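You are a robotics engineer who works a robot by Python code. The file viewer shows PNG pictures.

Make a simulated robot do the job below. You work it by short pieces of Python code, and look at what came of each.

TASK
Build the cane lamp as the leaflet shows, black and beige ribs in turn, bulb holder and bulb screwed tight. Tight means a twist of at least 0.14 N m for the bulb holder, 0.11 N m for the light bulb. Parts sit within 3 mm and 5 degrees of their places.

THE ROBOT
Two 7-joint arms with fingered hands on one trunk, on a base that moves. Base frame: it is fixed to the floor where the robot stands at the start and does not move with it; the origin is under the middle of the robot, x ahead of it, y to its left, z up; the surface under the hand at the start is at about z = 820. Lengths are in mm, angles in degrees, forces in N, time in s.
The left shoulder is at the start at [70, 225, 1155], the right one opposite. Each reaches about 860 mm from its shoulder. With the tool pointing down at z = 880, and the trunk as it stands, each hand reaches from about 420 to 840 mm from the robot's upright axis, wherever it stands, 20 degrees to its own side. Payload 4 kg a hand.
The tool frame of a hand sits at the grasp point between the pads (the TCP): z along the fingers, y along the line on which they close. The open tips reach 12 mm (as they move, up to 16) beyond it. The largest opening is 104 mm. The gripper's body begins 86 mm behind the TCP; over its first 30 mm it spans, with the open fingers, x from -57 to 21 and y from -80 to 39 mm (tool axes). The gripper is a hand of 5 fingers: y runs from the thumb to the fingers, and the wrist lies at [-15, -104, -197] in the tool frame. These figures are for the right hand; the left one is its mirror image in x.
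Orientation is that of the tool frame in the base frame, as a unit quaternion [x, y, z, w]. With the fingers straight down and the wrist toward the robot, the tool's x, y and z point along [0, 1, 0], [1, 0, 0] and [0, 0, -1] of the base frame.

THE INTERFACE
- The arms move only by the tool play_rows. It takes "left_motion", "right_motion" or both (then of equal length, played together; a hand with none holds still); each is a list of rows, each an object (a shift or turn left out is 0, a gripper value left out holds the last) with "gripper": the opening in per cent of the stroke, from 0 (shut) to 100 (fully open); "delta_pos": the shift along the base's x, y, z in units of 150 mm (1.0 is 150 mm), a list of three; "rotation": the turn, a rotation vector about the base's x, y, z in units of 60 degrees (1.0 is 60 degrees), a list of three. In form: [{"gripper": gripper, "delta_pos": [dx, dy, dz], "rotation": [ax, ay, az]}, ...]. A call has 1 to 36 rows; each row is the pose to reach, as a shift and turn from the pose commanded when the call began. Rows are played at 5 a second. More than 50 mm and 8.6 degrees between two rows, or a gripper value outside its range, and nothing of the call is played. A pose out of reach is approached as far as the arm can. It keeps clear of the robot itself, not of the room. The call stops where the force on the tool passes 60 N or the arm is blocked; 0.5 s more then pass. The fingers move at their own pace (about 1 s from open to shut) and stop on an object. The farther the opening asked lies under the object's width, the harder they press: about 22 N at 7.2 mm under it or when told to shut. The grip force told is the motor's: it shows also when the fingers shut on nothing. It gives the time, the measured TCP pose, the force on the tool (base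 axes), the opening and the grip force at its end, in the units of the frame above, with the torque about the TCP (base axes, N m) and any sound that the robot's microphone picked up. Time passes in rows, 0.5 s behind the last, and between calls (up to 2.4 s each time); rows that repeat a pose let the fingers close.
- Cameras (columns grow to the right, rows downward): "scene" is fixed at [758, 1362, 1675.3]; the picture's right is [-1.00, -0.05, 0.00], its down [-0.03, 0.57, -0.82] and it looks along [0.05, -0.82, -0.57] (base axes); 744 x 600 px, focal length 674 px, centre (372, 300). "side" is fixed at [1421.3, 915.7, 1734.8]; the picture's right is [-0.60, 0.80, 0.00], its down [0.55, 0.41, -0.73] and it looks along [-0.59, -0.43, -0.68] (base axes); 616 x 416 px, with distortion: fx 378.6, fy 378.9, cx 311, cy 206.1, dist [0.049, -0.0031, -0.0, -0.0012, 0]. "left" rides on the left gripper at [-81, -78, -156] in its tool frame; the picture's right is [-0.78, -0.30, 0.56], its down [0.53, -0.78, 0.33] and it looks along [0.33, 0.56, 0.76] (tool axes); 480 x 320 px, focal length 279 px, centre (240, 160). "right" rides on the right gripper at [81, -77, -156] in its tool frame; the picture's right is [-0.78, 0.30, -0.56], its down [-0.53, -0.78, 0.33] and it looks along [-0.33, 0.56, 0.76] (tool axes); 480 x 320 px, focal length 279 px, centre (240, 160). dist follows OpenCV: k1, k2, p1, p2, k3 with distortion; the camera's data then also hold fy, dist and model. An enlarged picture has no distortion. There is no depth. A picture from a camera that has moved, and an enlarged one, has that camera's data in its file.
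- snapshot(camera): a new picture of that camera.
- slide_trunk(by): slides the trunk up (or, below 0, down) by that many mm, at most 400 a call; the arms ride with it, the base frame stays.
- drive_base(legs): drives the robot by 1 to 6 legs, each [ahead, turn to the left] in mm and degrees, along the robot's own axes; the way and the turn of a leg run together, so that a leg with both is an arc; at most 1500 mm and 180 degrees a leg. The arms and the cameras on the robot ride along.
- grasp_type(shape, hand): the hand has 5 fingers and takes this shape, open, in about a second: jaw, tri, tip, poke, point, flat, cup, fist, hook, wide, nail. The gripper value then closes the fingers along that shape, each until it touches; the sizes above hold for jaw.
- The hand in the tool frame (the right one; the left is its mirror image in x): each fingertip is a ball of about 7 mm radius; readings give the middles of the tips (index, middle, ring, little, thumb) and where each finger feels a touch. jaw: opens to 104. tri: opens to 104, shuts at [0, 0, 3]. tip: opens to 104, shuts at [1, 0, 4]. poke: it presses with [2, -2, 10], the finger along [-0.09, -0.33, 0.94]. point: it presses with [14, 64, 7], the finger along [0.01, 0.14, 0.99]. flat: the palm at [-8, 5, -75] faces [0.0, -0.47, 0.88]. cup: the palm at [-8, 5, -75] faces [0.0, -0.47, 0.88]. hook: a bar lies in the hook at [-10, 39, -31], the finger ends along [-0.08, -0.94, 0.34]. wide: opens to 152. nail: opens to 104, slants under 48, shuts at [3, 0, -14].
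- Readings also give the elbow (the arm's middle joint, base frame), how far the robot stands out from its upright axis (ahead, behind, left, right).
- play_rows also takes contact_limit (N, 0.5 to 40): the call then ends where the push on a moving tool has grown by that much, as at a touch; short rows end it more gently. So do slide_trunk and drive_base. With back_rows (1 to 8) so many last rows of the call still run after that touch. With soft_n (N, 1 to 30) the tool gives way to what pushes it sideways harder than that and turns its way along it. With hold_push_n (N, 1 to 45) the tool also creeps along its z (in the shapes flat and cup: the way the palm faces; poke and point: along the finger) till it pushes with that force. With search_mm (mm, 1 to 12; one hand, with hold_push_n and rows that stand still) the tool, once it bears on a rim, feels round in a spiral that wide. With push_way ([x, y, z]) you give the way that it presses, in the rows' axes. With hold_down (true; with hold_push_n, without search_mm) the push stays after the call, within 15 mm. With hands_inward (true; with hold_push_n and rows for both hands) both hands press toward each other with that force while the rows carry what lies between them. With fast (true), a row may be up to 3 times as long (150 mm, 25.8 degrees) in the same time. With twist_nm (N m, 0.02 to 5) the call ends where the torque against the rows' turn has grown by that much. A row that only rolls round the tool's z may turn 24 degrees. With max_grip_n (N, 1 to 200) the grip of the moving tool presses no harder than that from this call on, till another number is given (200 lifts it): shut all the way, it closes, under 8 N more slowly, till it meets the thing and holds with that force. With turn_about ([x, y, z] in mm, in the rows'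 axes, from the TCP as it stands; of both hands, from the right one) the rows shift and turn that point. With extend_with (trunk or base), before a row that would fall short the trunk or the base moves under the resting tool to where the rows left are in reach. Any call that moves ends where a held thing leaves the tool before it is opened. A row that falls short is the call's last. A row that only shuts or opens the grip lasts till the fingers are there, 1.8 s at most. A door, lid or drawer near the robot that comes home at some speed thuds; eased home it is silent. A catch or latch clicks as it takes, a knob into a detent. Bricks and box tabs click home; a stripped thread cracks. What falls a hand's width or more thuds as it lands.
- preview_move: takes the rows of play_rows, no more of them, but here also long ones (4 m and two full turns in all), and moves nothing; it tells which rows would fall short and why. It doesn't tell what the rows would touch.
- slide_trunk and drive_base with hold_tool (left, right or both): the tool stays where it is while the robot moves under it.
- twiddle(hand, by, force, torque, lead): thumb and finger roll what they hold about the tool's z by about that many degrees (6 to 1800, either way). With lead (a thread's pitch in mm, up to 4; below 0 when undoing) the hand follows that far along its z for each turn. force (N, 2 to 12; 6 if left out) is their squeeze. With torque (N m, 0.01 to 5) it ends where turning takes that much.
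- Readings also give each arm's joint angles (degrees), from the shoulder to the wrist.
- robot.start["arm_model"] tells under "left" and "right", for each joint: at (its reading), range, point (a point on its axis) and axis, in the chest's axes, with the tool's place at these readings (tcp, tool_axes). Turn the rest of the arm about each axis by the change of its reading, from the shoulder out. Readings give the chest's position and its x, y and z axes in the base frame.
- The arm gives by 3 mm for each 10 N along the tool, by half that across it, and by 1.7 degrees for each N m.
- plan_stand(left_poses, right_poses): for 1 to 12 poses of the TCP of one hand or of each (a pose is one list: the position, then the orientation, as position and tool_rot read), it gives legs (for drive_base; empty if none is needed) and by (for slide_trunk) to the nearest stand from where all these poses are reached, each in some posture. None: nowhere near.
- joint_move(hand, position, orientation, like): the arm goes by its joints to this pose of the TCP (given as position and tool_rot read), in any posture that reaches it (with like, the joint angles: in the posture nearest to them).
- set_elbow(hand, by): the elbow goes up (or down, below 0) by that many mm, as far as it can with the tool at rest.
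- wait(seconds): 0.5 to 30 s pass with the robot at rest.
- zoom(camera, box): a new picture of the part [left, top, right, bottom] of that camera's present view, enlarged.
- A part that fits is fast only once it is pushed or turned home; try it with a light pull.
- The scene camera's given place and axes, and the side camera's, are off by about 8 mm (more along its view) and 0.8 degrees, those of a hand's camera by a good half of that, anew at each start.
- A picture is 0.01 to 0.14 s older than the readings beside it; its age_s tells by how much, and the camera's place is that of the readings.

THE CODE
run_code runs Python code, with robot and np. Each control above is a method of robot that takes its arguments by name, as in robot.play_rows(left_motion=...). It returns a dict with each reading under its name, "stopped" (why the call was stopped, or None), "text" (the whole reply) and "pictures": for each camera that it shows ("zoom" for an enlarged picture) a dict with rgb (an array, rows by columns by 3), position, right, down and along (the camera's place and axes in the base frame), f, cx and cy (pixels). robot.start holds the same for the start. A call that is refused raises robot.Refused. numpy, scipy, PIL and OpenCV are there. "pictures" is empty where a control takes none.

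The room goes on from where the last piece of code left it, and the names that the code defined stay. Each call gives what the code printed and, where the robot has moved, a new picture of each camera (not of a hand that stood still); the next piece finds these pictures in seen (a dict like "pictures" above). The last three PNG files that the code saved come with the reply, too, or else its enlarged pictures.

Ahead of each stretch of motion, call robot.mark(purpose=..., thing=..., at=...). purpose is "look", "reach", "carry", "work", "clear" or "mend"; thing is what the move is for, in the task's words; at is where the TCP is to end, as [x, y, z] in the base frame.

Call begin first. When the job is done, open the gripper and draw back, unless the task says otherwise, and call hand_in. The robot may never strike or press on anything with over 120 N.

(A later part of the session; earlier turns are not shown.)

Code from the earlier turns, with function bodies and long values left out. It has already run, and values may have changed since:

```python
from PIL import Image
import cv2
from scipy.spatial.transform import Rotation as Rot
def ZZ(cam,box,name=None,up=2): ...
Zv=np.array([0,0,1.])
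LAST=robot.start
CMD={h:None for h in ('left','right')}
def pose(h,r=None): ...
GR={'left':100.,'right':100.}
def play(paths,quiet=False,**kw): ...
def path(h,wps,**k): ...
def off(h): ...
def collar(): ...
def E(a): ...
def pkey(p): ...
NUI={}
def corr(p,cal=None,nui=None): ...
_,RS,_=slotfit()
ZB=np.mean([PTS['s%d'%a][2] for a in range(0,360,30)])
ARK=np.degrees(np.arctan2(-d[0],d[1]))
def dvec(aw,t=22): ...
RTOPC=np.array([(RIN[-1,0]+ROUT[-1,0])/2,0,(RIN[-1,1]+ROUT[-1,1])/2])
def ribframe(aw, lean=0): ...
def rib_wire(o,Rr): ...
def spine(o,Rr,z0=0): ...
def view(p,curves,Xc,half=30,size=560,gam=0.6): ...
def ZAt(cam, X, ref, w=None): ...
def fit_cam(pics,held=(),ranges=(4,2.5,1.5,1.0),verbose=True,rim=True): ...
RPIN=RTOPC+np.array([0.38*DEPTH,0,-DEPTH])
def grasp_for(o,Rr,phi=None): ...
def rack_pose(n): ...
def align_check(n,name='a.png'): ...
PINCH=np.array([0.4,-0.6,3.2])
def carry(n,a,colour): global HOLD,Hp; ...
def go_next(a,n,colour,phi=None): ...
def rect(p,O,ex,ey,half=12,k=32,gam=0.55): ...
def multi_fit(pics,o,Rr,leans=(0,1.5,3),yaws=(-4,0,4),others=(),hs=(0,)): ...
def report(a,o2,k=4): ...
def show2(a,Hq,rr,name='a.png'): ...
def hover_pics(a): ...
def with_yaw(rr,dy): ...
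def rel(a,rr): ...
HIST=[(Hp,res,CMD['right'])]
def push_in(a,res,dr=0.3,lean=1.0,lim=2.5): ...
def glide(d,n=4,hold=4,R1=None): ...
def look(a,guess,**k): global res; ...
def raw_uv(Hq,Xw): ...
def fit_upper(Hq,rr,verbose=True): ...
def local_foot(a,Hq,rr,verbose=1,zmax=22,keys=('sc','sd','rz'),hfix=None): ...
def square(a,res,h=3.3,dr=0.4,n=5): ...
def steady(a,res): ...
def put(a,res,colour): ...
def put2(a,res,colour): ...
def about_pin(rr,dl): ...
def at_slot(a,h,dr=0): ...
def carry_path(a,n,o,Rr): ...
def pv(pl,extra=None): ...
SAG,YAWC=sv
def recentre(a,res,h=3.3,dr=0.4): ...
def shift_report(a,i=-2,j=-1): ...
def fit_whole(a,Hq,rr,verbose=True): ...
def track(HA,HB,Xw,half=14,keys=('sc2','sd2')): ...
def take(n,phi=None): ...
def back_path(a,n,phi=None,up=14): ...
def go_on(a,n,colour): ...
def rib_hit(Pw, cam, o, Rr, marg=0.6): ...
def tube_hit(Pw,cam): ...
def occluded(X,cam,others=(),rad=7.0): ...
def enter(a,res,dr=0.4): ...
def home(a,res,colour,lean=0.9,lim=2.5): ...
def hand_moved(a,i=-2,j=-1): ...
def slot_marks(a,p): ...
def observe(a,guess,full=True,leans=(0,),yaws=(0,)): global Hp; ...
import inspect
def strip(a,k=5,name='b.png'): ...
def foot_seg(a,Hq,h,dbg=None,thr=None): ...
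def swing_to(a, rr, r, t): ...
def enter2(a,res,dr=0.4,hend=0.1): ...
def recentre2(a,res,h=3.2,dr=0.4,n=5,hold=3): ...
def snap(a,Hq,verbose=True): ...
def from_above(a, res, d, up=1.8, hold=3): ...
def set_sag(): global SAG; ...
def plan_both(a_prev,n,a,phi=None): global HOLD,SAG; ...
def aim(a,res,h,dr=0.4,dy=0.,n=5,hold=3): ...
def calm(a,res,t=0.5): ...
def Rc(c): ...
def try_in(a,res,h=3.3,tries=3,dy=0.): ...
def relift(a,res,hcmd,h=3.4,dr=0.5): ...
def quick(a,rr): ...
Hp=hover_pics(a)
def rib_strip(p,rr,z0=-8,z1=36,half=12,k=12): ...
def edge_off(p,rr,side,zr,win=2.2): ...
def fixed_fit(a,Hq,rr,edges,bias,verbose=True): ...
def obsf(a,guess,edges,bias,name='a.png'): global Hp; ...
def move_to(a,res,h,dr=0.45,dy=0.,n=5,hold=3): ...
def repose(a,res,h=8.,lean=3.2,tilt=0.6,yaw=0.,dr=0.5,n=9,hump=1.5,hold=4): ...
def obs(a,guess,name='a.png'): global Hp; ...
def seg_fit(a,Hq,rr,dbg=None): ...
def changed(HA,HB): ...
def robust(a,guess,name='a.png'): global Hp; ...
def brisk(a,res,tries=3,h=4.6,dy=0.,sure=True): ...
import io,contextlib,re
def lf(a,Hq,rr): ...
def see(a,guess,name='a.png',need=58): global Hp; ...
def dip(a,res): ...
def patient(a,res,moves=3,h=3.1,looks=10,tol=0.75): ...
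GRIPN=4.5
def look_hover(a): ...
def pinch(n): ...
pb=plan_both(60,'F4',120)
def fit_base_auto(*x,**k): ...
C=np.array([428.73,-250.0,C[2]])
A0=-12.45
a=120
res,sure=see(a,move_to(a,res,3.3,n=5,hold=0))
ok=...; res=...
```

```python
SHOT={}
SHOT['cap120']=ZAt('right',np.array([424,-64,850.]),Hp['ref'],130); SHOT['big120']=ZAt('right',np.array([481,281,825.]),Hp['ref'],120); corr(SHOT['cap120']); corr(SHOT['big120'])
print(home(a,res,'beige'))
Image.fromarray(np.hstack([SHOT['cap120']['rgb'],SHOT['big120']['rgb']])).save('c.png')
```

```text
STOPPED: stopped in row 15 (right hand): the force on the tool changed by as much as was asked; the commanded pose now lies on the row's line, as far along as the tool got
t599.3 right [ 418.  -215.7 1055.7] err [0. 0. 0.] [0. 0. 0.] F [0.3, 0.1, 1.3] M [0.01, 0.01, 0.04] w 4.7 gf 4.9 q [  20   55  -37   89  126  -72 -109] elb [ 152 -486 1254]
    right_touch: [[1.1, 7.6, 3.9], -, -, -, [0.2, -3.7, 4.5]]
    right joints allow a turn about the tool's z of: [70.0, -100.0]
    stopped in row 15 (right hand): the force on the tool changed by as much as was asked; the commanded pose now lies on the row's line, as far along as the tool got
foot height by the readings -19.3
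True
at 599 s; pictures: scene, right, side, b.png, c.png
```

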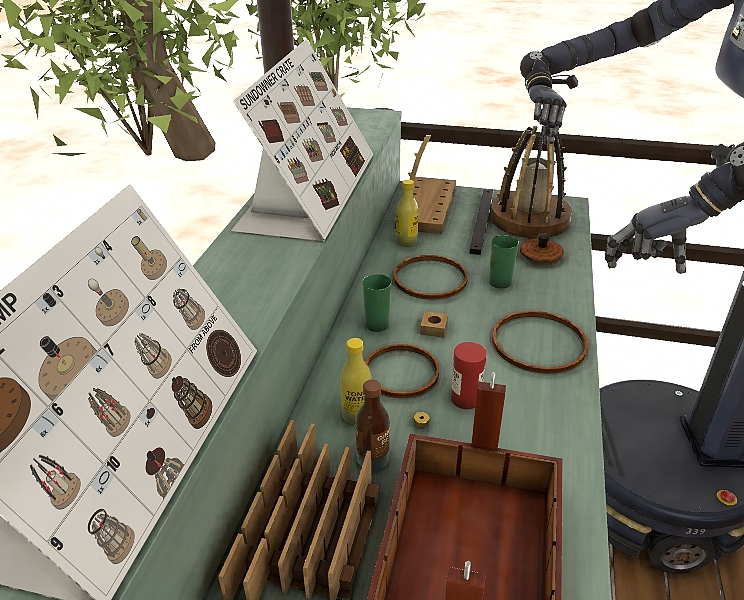

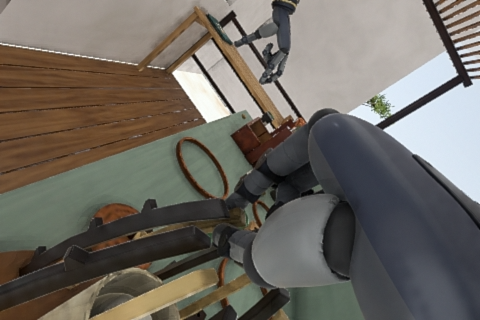

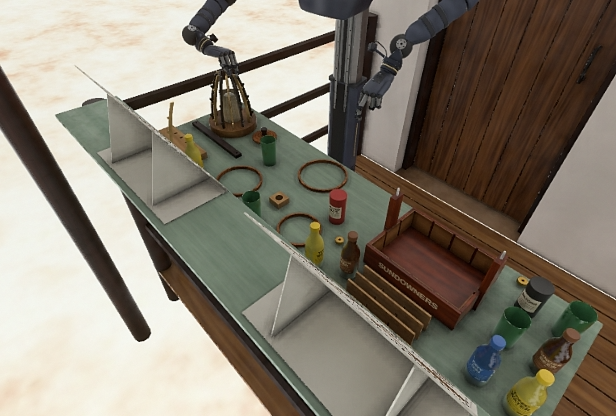

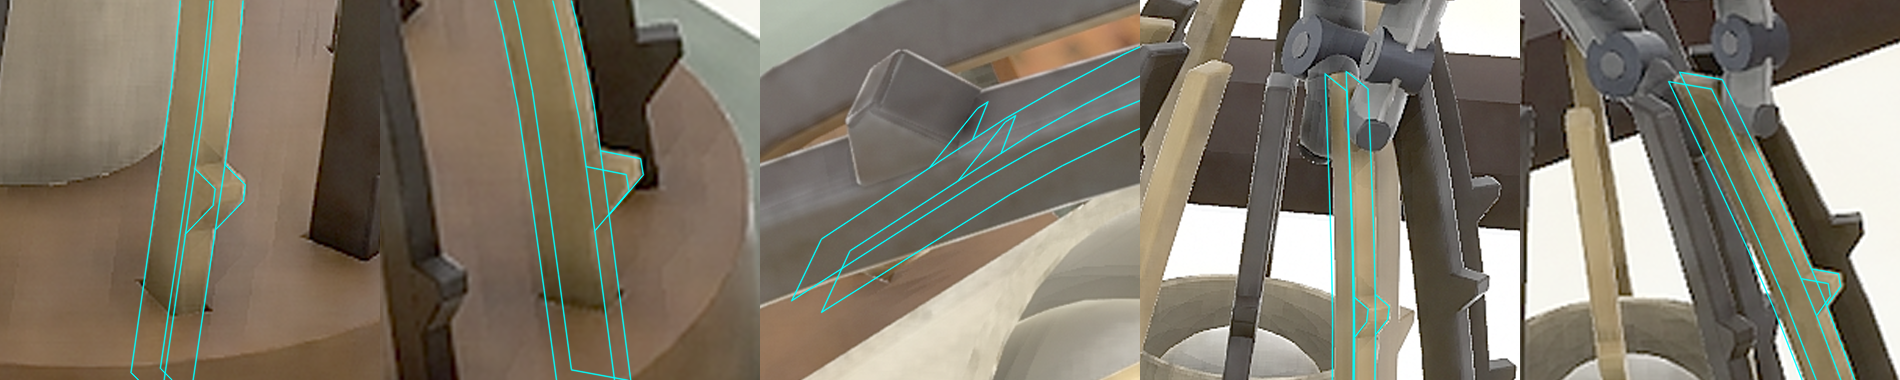

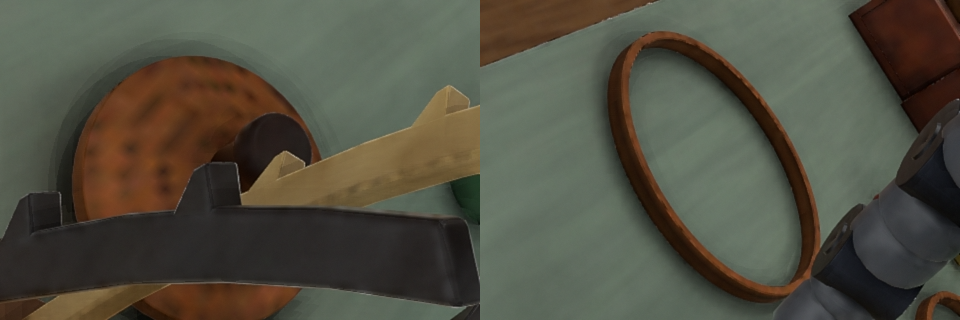

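```python
def set_sag():
    global SAG
    t=LAST['right_touch']; yc=(t[0][1]+t[4][1])/2; SAG=float(0.15+0.45*np.clip(yc,0,2)); print('yc',yc,'sag',SAG)
pb=plan_both(120,'F1',180); print(pb[:2],pb[2].split('\n')[0])
ok=go_next(120,'F1','beige'); print(ok, LAST['right_grasp_force'])
```

```text
(11, (np.float64(27.730168753966034), np.float64(44.08070716593119))) every row is in reach
t605.8 right [ 698.3 -237.  1078.3] err [-0.03 -1.1  -0.08] [ 0.22 -0.08  0.05] F [0.6, 0.2, -0.1] M [0.0, 0.03, -0.02] w 27.3 gf 0.0 q [ 28  11 -24  82 -29 -57  42] elb [ 235 -284 1152]
    right joints allow a turn about the tool's z of: [100.0, -150.0]
F1 cam [-1.1  -0.05  5.5   0.01 -0.01 -0.02] | pinch point off by (radial,tang,z) [-0.31  0.66  0.04] [-0.79  1.49 -0.11  0.57  0.21 -2.1 ]
true-cmd [ 2.43 -4.32 -3.58] reading-cmd [-0.03 -1.1  -0.08]
CAMERA FIT DOUBTFUL
None 0.0
at 606 s; pictures: scene, right, side, b.png
```

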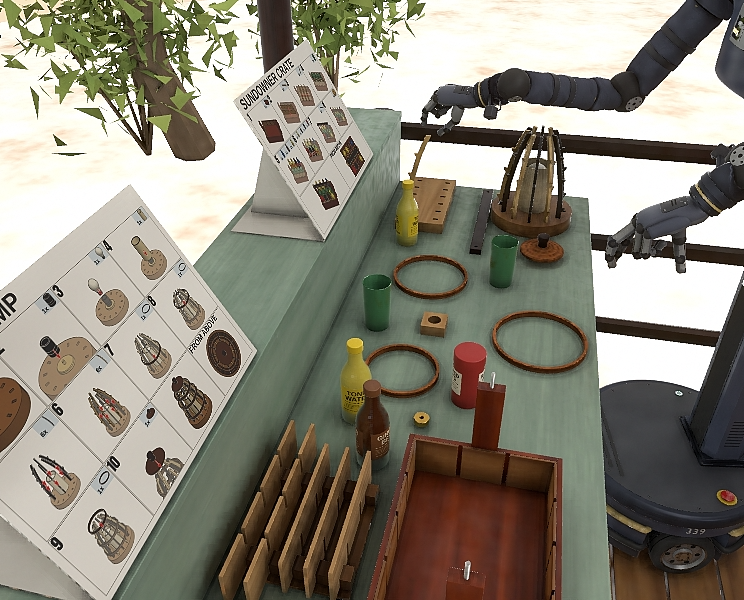

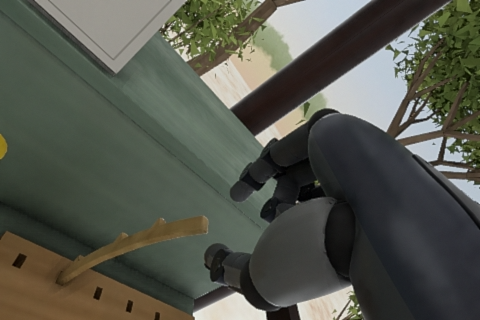

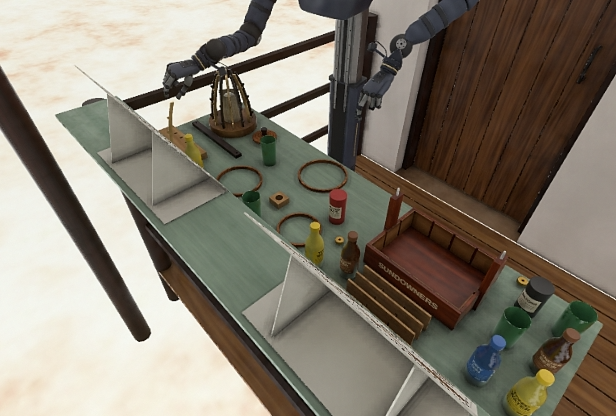

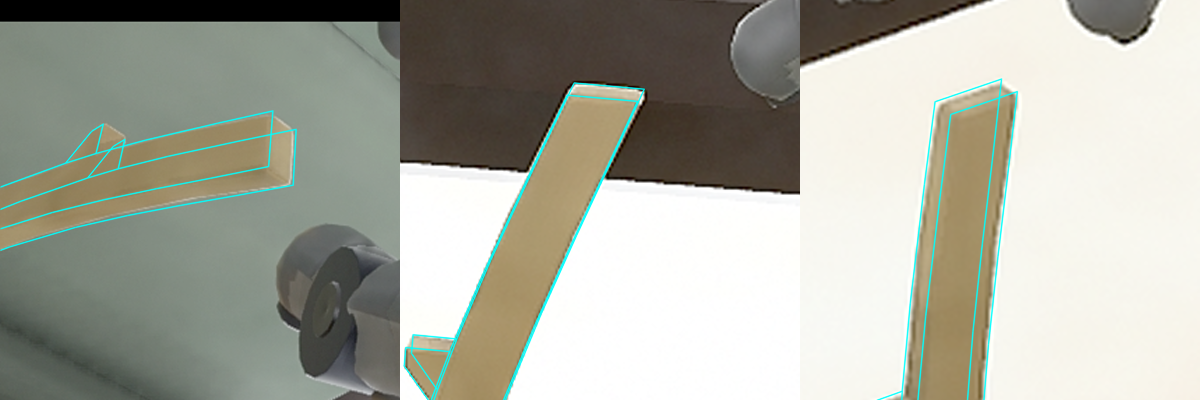

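```python
pg,Rg=grasp_for(*rack_pose('F1')); pg=pg-off('right')*0.6
r=play({'right':path('right',[(pg-dvec(ARK)*16,Rg),(pg,Rg)],v=11)},quiet=True)
rel_=align_check('F1','c.png')
pt=pose('right')[0]; rs=ZZ('scene',[0,0,744,600]); rd=ZZ('side',[0,0,616,416])
A=ZAt('scene',pt,rs,110); B=ZAt('side',pt,rd,90)
pq,Rq=pose('right'); ft=np.array(r['right_fingertips']); tips=[pq+Rq@ft[i] for i in (0,4)]
cv=[(w,(0,255,255)) for w in rib_wire(*rack_pose('F1'))]
def ball(p,X,rad=7):
    c=corr(p); t=np.linspace(0,2*np.pi,30)[:,None]; return X+rad*(np.cos(t)*c['right']+np.sin(t)*c['down'])
Image.fromarray(np.hstack([view(P,cv+[(ball(P,X),(255,0,0)) for X in tips],pt-Zv*5,32,640) for P in (A,B)])).save('a.png')
```

```text
rib pinch point in true tool [ 2.6  -1.84 -4.25] sideways error 3.92 reading says 0.37
at 607 s; pictures: scene, right, side, c.png, a.png
```

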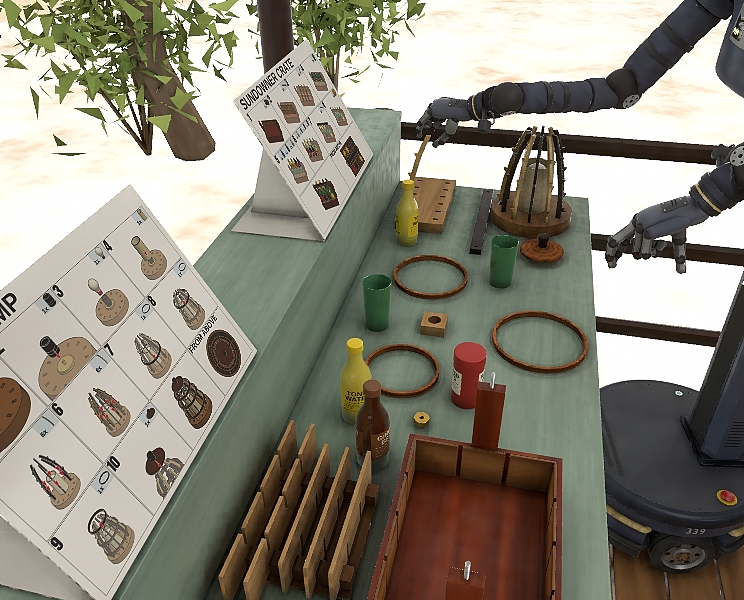

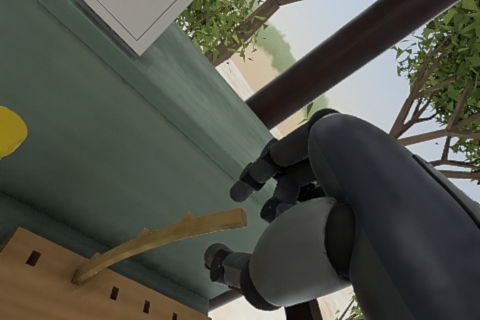

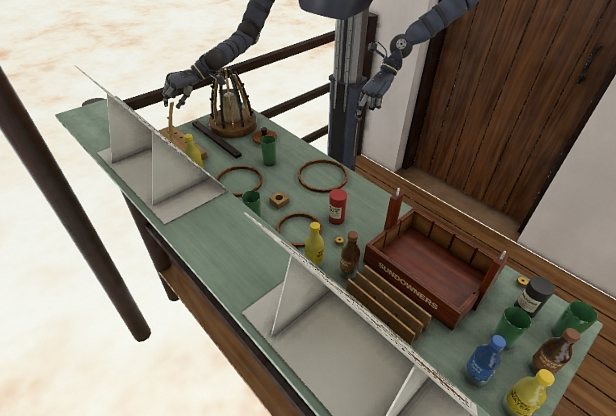

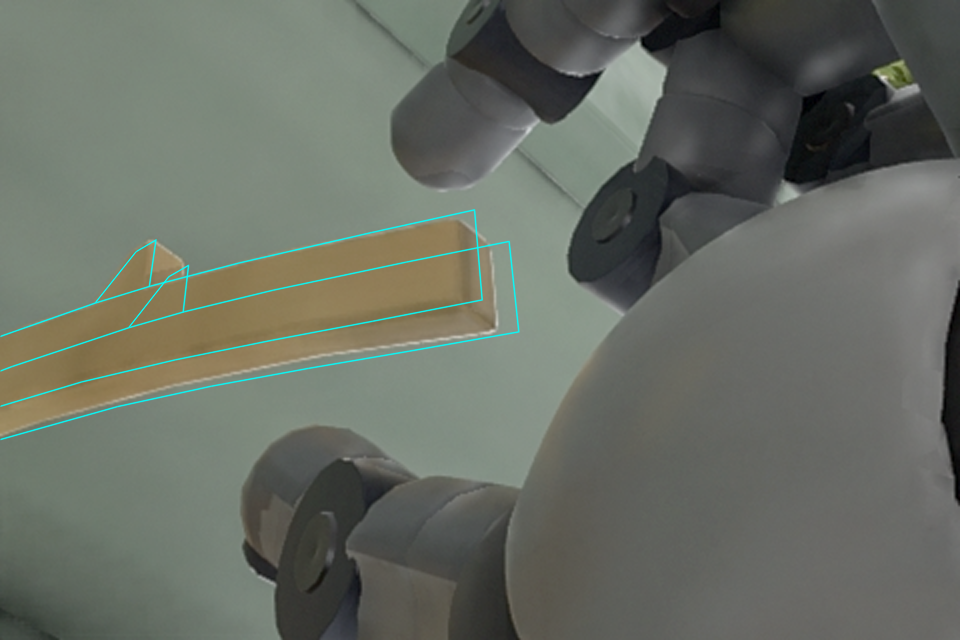

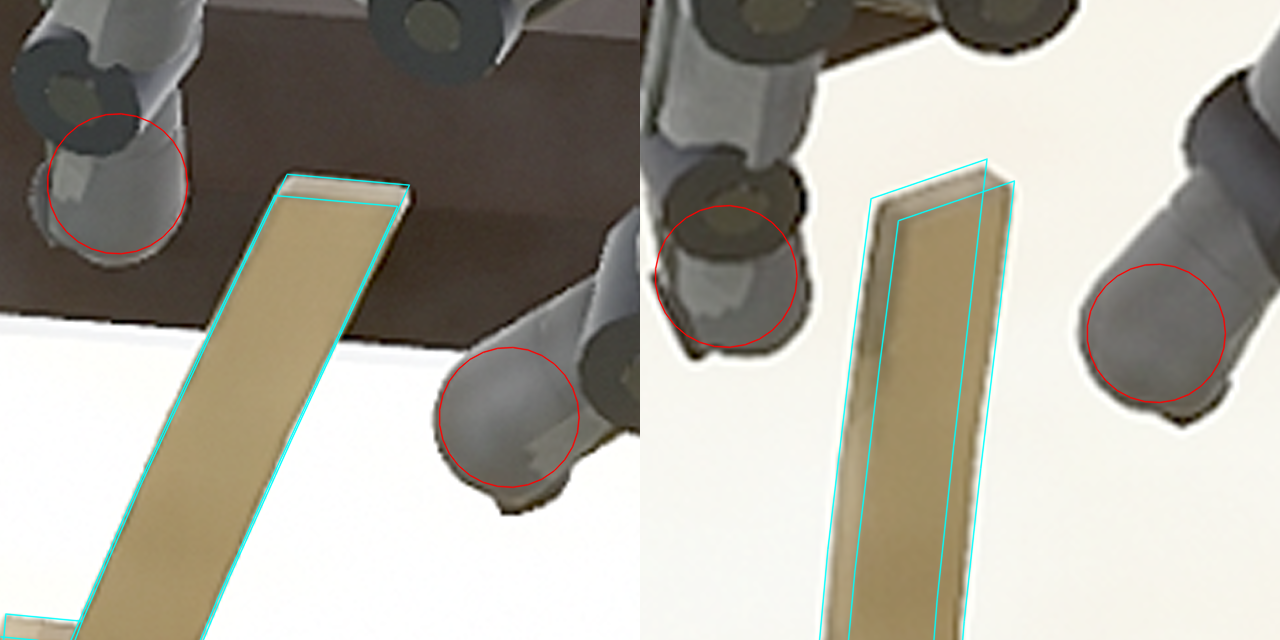

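```python
pg,Rg=CMD['right']
r=play({'right':[(pg,Rg,0.)]},max_grip_n=GRIPN,quiet=True); t=r.get('right_touch'); print('touch',t,'w',r['right_grip_width'],'F',r['right_wrist_force'])
Image.fromarray(cv2.resize(ZZ('right',[170,165,300,275])['rgb'],(720,480))).save('c.png')
a=180; LEAN=-3.6
if t and t[0] is not None and t[4] is not None and 9<t[0][1]-t[4][1]<15 and np.linalg.norm(r['right_wrist_force'])<1.8:
    set_sag(); res=carry('F1',a,'beige'); print(LAST['right_joint angles'])
```

```text
touch [[0.9, 6.3, 4.7], None, None, None, [-0.6, -5.8, 4.5]] w 4.3 F [0.8, -0.2, 1.1]
yc 0.25 sag 0.2625
rows 41 gaps (np.float64(28.72473527865309), np.float64(43.69578309034944))
t618.2 right [ 374.3 -238.4 1082.9] err [-0.34  0.05 -0.28] [-0.26 -0.05  0.24] F [-0.6, 0.0, 0.1] M [0.0, 0.03, -0.02] w 2.5 gf 4.5 q [  58   46  -78   79  122 -111 -136] elb [ 281 -449 1310]
    right_touch: [[1.2, 6.5, 3.3], -, -, -, [-0.1, -5.6, 4.3]]
    right joints allow a turn about the tool's z of: [290.0, -40.0]
cam [ 0.25 -0.21  0.23  0.05  0.06 -0.  ] res 0.08 [2, 1]
snap [ 0.   -0.22] [ 42. 104.  26.]
241 [-0.6   1.93  5.03] [ 0.42  4.1  -0.79]
upper [(177, 5.11), (177, 5.12), (177, 5.09)] expected 6.77
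LOCAL 19 [-0.48  2.09  5.41] ['scene n12 -0.01'] | others [2.08, 2.09, 2.09]
foot edges (shift,yaw,weight): [(0.02, -0.6, 25.0), (-0.23, -6.7, 10.8)]
rot [ 0.49  4.1  -1.3 ]
[58.2, 46.0, -78.1, 78.7, 122.1, -110.6, -135.8]
at 619 s; pictures: scene, right, side, c.png, a.png
```

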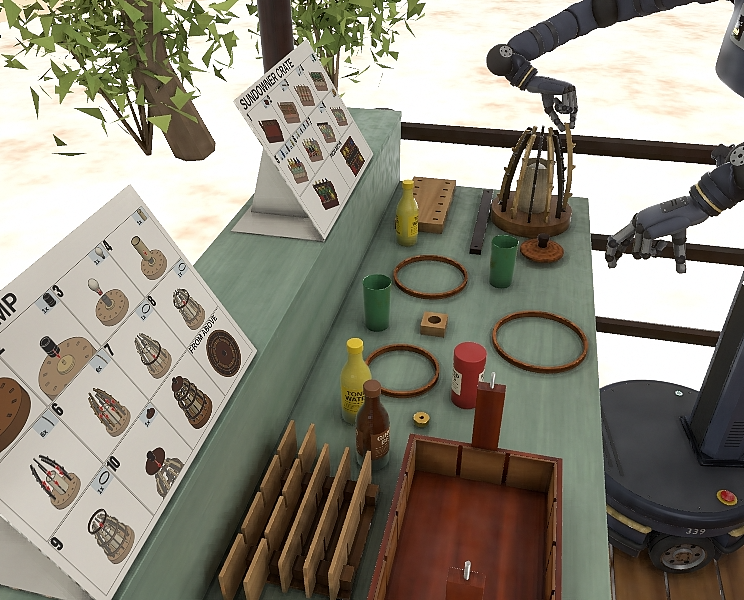

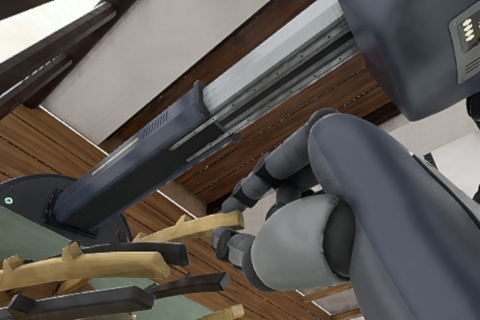

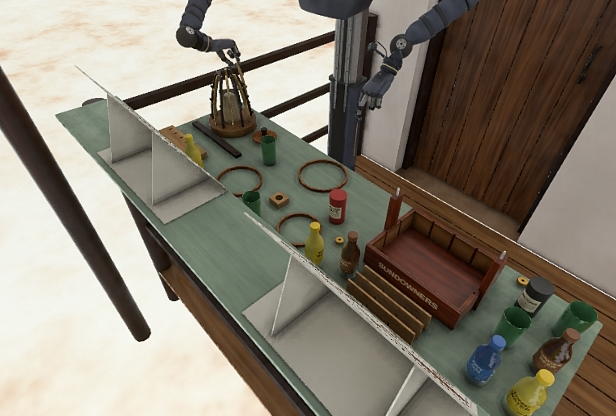

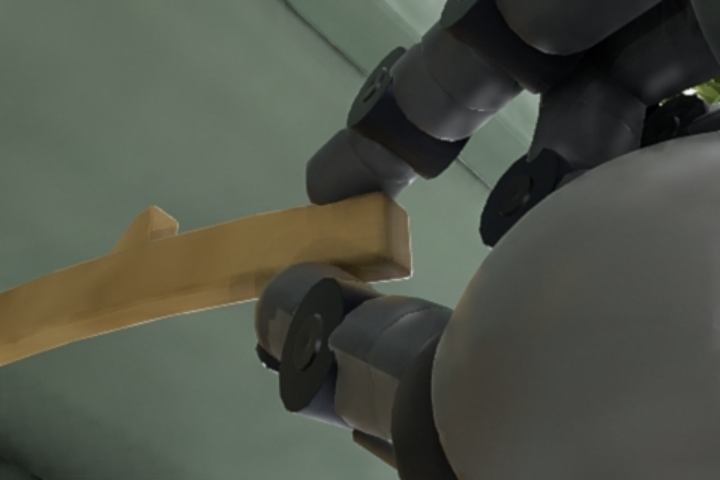

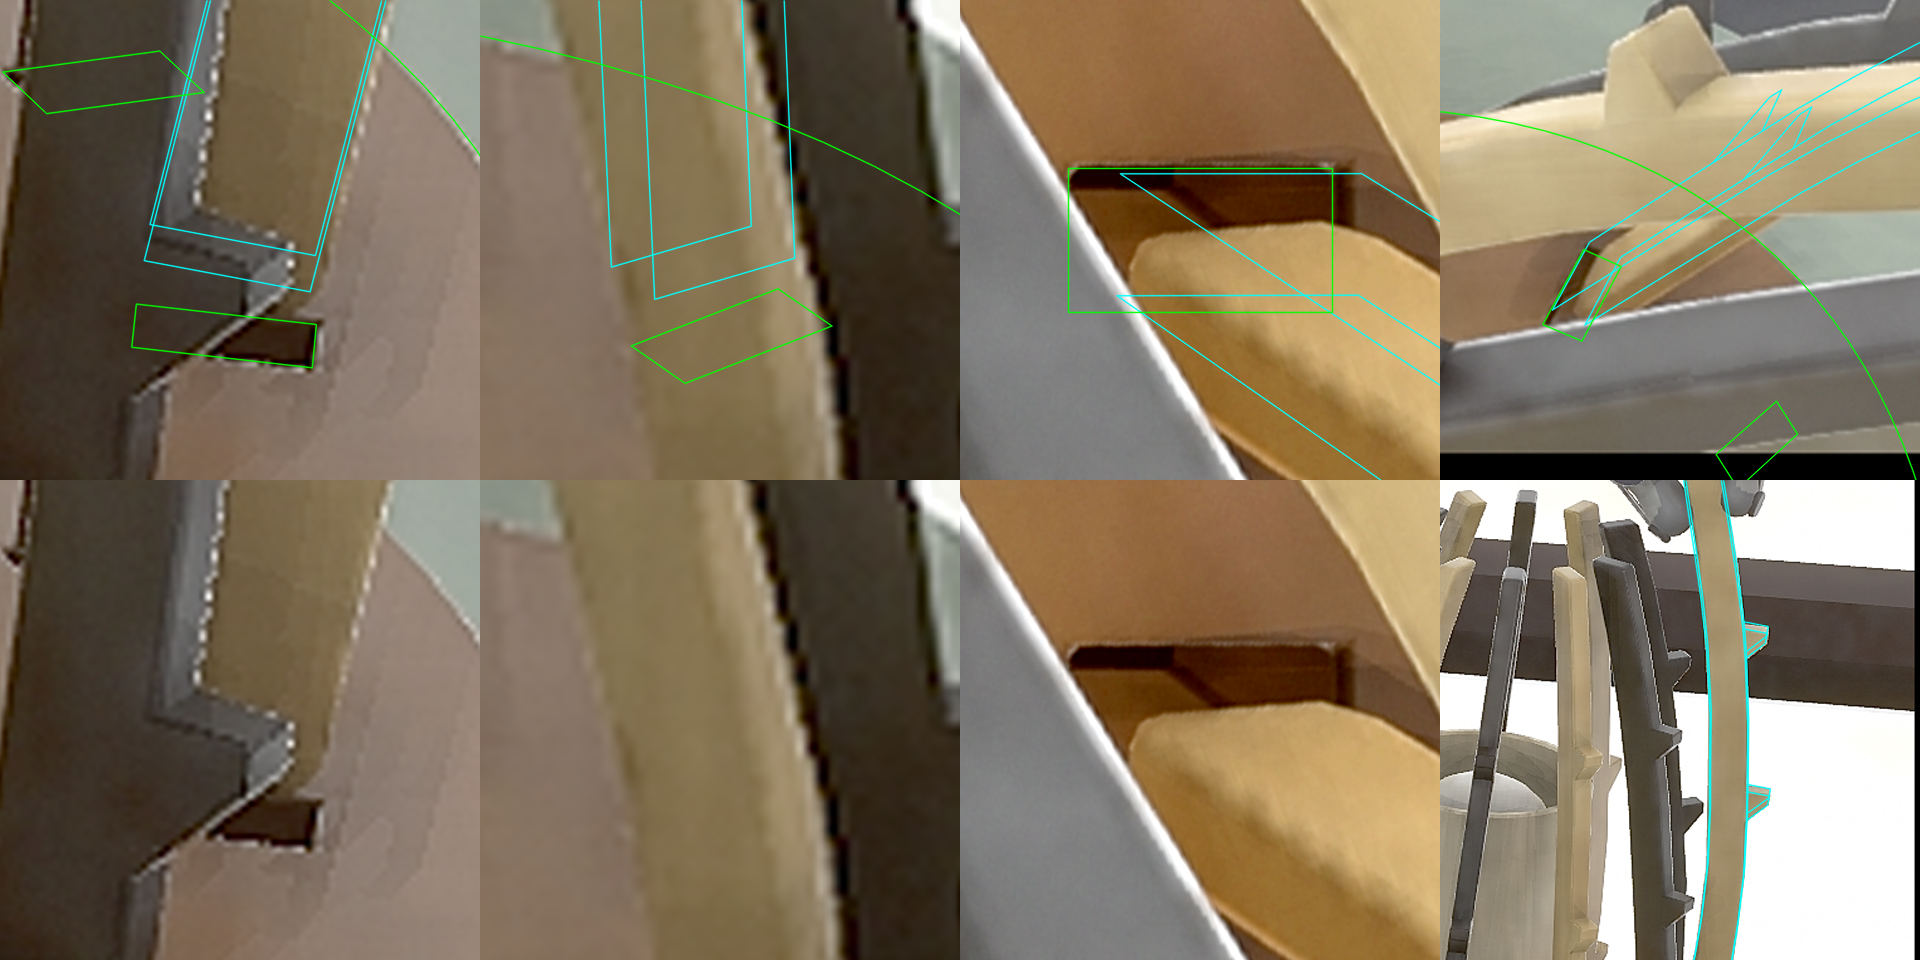

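```python
def foot_edges(a,Hq,rr,dbg=None):
    e=rel(a,rr); k=20; half=14; n0=half*k
    im0=rect(Hq['rz'],C+E(A0+a)*RS+Zv*e[2],E(A0+a),E(A0+a+90),half=half,k=k).astype(np.float32)
    g=cv2.GaussianBlur(im0[...,1],(0,0),1.5); gy=np.gradient(g,axis=0); gx=np.gradient(g,axis=1)
    def pk(pr,lo):
        i=int(np.argmax(pr[1:-1]))+1; l,c,r=pr[i-1:i+2]; return lo+i+(l-r)/(2*(l-2*c+r)+1e-9),c
    xe=int(n0+(e[0]-5.45)*k); y0,_=pk(gy[n0-170:n0+40,xe+80:xe+150].mean(1),n0-170); y0=int(y0); P=[]
    for u in (55,80,105,130,155):
        y,s=pk(gy[y0-12:y0+13,xe+u-12:xe+u+13].mean(1),y0-12); P.append((xe+u,y,s))
    P=np.array(P); pf=np.polyfit(P[:,0],P[:,1],1); ye=np.polyval(pf,xe+112)
    x,sx=pk(gx[y0+36:y0+48,xe-22:xe+23].mean(0),xe-22)
    if dbg is not None:
        o=im0.astype(np.uint8).copy(); cv2.line(o,(int(x),y0+36),(int(x),y0+48),(255,0,0),1)
        for px,py,s in P: cv2.circle(o,(int(px),int(py)),2,(255,0,0),-1)
        dbg.append(o)
    return (x+0.5-n0)/k+5.45,(n0-ye-0.5)/k-3.45,-np.degrees(np.arctan(pf[0])),sx,P[:,2].min()
def see_gap(a,guess,name='a.png',need=0,new=True):
    global Hp
    if new: Hp=hover_pics(a); fit_cam([Hp['rw'],Hp['rz']],[spine(*guess,6)],verbose=False)
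    ye,gy,xl,gl,xr,gr=slot_marks(a,Hp['rz']); d=np.array([xr-7.77 if gr>15 and abs(xr-7.77)<2 else 0,ye-3.68 if gy>25 and abs(ye-3.68)<2.6 else 0,0])
    p=Hp['rz']; corr(p); key=pkey(p); NUI[key]=NUI.get(key,np.zeros(6)).copy(); NUI[key][:3]-=p['R'].T@(ribframe(A0+a)@d)
    rr=guess
    for it in range(2):
        up=fit_upper(Hp,rr); eu=rel(a,up[0][1]); e=rel(a,rr)
        b=io.StringIO()
        with contextlib.redirect_stdout(b): r3=local_foot(a,Hp,rr,hfix=rr[0][2],keys=('sc',))
        # the scene camera looks along the tangent: keep its sideways reading at our tangential place
        c=corr(Hp['sc']); v=rr[0]-c['position']; v=ribframe(A0+a).T@(v/np.linalg.norm(v)); e3=rel(a,r3); rs=e3[0]+(e[1]-e3[1])*v[0]/v[1]
        hu=eu[2]+(e[1]-eu[1])*v[2]/v[1]*(it>0 and abs(e[1]-eu[1])>1.5)+0.3
        rr=swing_to(a,rr,rs,e[1]); rr=(rr[0]+Zv*(ZB+hu-rr[0][2]),rr[1]); dbg=[]
        s=foot_edges(a,Hp,rr,dbg); rr=swing_to(a,rr,(rs+s[0])/2 if s[3]>3 and abs(s[0]-rs)<0.8 else rs,s[1])
    v=np.degrees(Rot.from_matrix(ribframe(A0+a).T@rr[1]).as_rotvec())
    print('t%.1f'%LAST['time'],'foot',np.round(rel(a,rr),2),'expected',np.round(rel(a,guess),2),'scene r %.2f'%rs,'edges',np.round(s,2),'upper',int(up[0][0]),np.round(eu,2),'snap',np.round(d[:2],2),np.round([gy,gr]),'rot',np.round(v,1),'yaw by edge %.1f'%(s[2]-0.33*v[1]))
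    show2(a,Hp,rr,name); Image.fromarray(dbg[0]).save('c.png'); HIST.append((Hp,rr,CMD['right'])); del HIST[:-6]
    return rr,s[4]>4 and gy>25
res,sure=see_gap(a,swing_to(a,res,-0.3,-1.1),new=False)
```

```text
t619.0 foot [-0.74 -0.6   6.62] expected [-0.3  -1.1   5.43] scene r -0.63 edges [-0.84 -0.6   4.52  7.64  8.32] upper 178 [-0.7   1.34  5.15] snap [-0.09 -0.  ] [43. 27.] rot [-0.2  4.2 -1.4] yaw by edge 3.1
at 619 s; pictures: a.png, c.png
```

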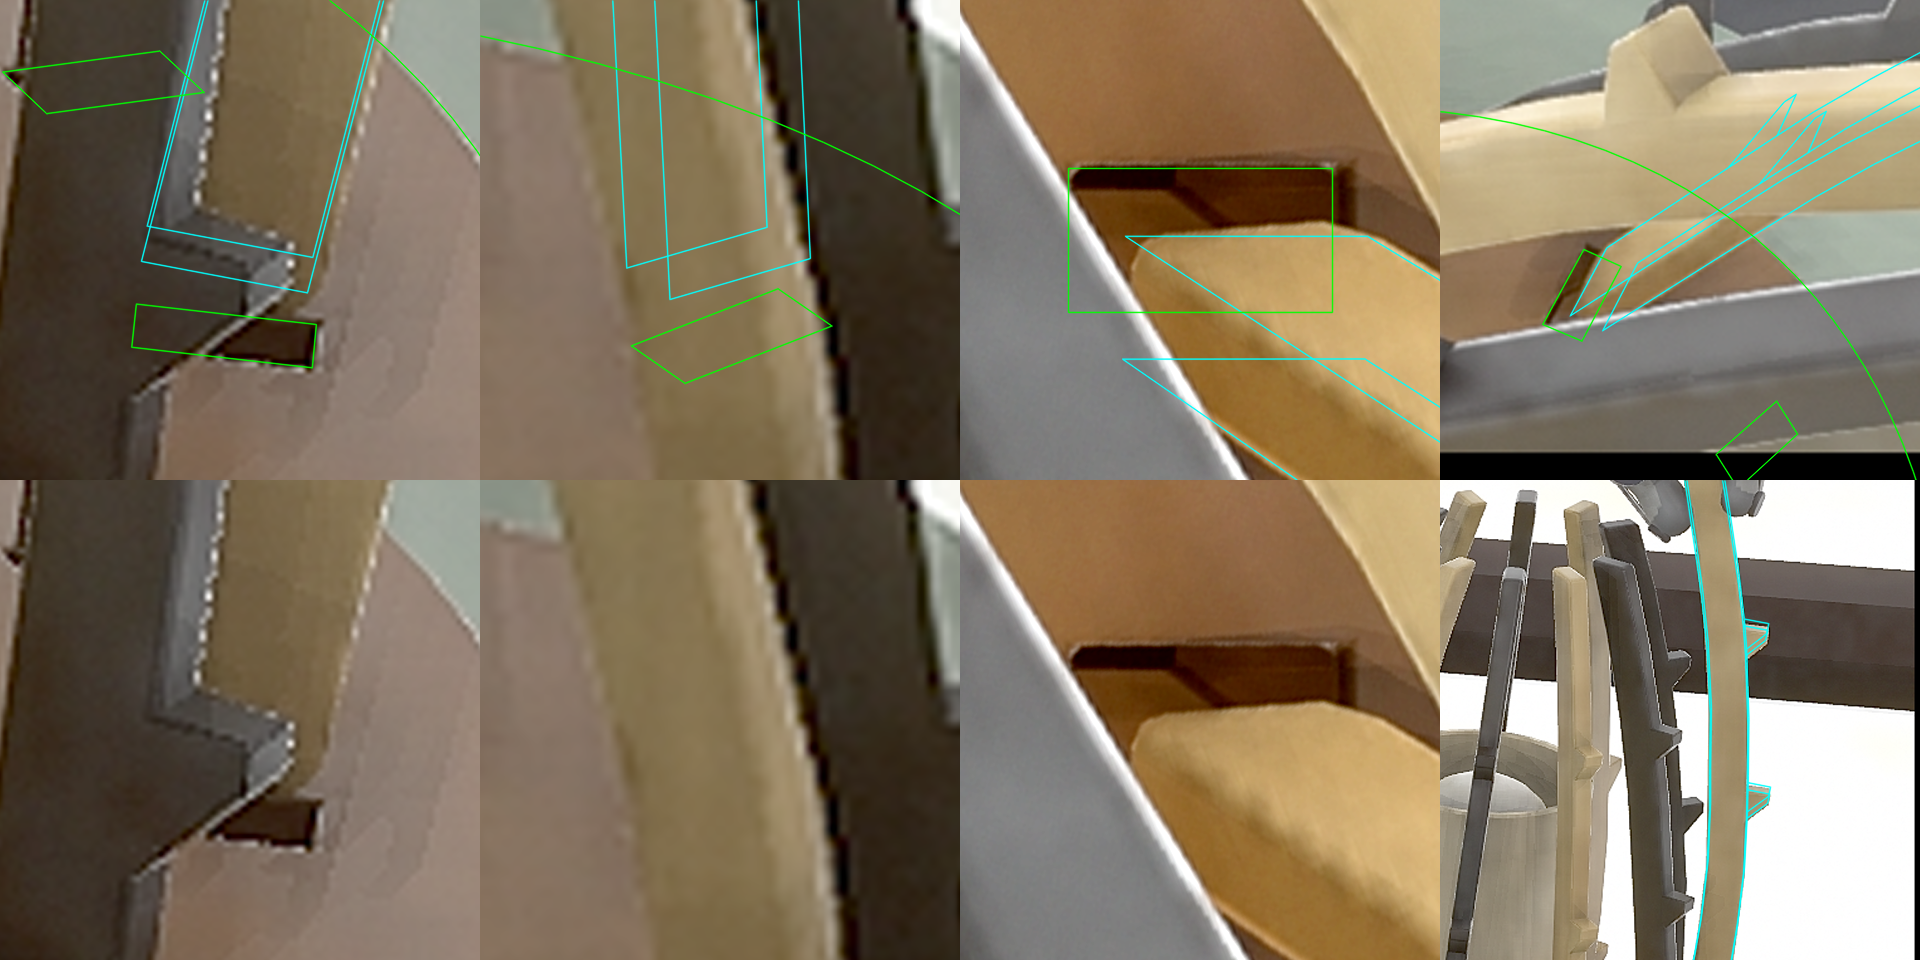

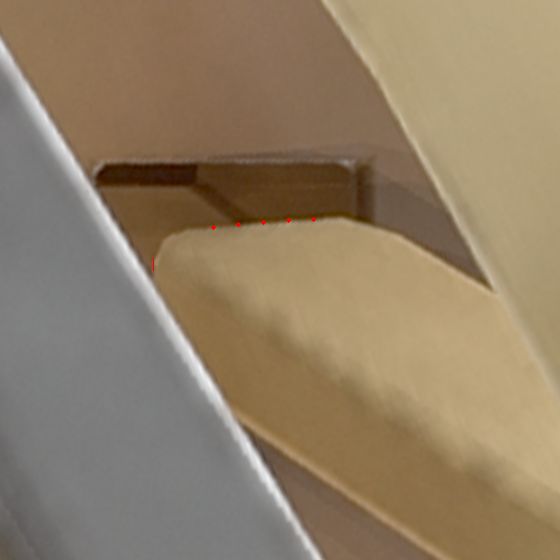

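```python
F=ribframe(A0+a)
for t_,h_,ti in ((-1.1,5.3,-0.5),(-0.6,6.6,-0.2),(-1.1,5.3,0.3)):
    g=(C+E(A0+a)*RS+F@np.array([-0.5,t_,h_]),F@Rot.from_rotvec(np.radians([ti-0.5,4.1,3.0])).as_matrix())
    o2=multi_fit([Hp[k] for k in ('sc','sd','rw','rz','sc2','sd2')],*g,(0,),(0,)); report(a,o2,1)
rr=o2[0][1]; cv=[(w,(0,255,255)) for w in rib_wire(*rr)]
top=rr[0]+rr[1]@RTOPC; pr=ZZ('right',[130,165,290,272]); 
Image.fromarray(np.hstack([view(Hp['sd2'],cv,top-Zv*35,50,640),view(Hp['sc2'],cv,top-Zv*35,50,640),view(pr,cv,top-Zv*25,35,640)])).save('a.png')
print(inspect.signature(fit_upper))
```

```text
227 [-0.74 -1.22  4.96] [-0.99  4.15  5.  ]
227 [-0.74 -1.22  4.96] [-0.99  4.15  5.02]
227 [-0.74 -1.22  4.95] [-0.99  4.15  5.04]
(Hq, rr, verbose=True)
at 619 s; pictures: a.png
```

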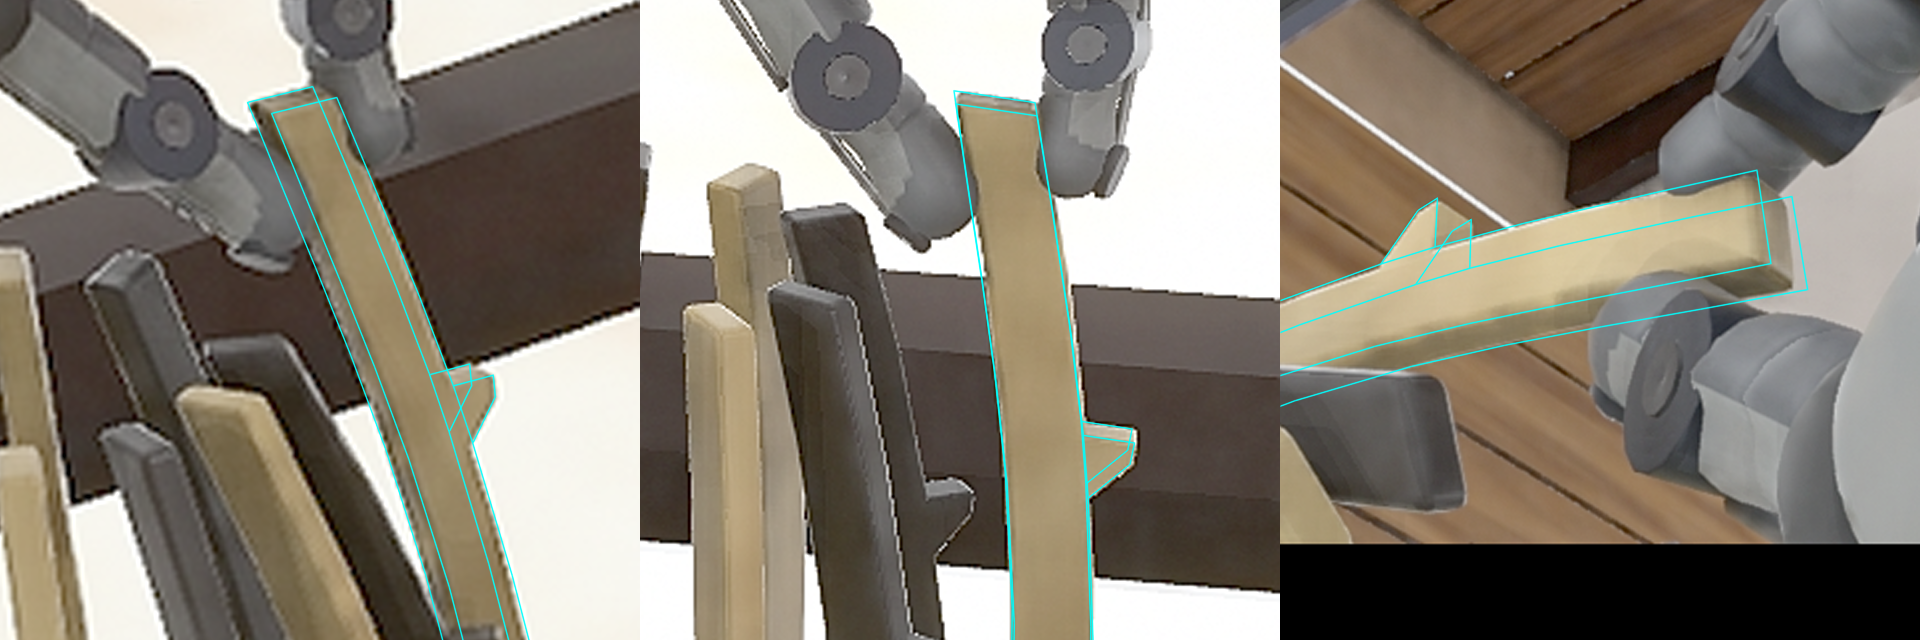

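```python
s_=inspect.getsource(see_gap).replace("hu=eu[2]+(e[1]-eu[1])*v[2]/v[1]*(it>0 and abs(e[1]-eu[1])>1.5)+0.3","hu=eu[2]+0.3")
s_=s_.replace("d=np.array([xr-7.77 if gr>15 and abs(xr-7.77)<2 else 0,","d=np.array([xl+6.43 if gl>35 and abs(xl+6.43)<0.9 else xr-7.77 if gr>15 and abs(xr-7.77)<1.2 else 0,")
exec(s_); SEEGAP_SRC=s_
exec(inspect.getsource(repose).replace("purpose='mend'","purpose='carry'").replace("upd(robot.wait(seconds=hold*0.25))","hold and upd(robot.wait(seconds=hold*0.25))"))
pin_=rr[0]+rr[1]@RPIN; g=with_yaw(rr,-1.5); g=(g[0]+Zv*0.4,g[1]); g=swing_to(a,g,-0.45,-1.05); print(rel(a,g),np.degrees(Rot.from_matrix(F.T@g[1]).as_rotvec()))
g2=repose(a,g,h=3.9,lean=2.9,tilt=-0.2,yaw=0.2,dr=0.45,n=6,hump=0.4,hold=2)
res,sure=see_gap(a,g2)
```

```text
[-0.45 -1.05  5.38] [-0.74  4.07  3.54]
t620.9 foot [-0.2  -0.95  2.87] expected [0.45 0.   3.9 ] scene r -0.20 edges [-1.05 -0.95 -2.59  1.26 11.79] upper 171 [-0.1   0.36  2.57] snap [ 0.   -0.17] [ 26. 100.] rot [-0.4  3.1  0.2] yaw by edge -3.6
at 621 s; pictures: scene, right, side, a.png, c.png
```

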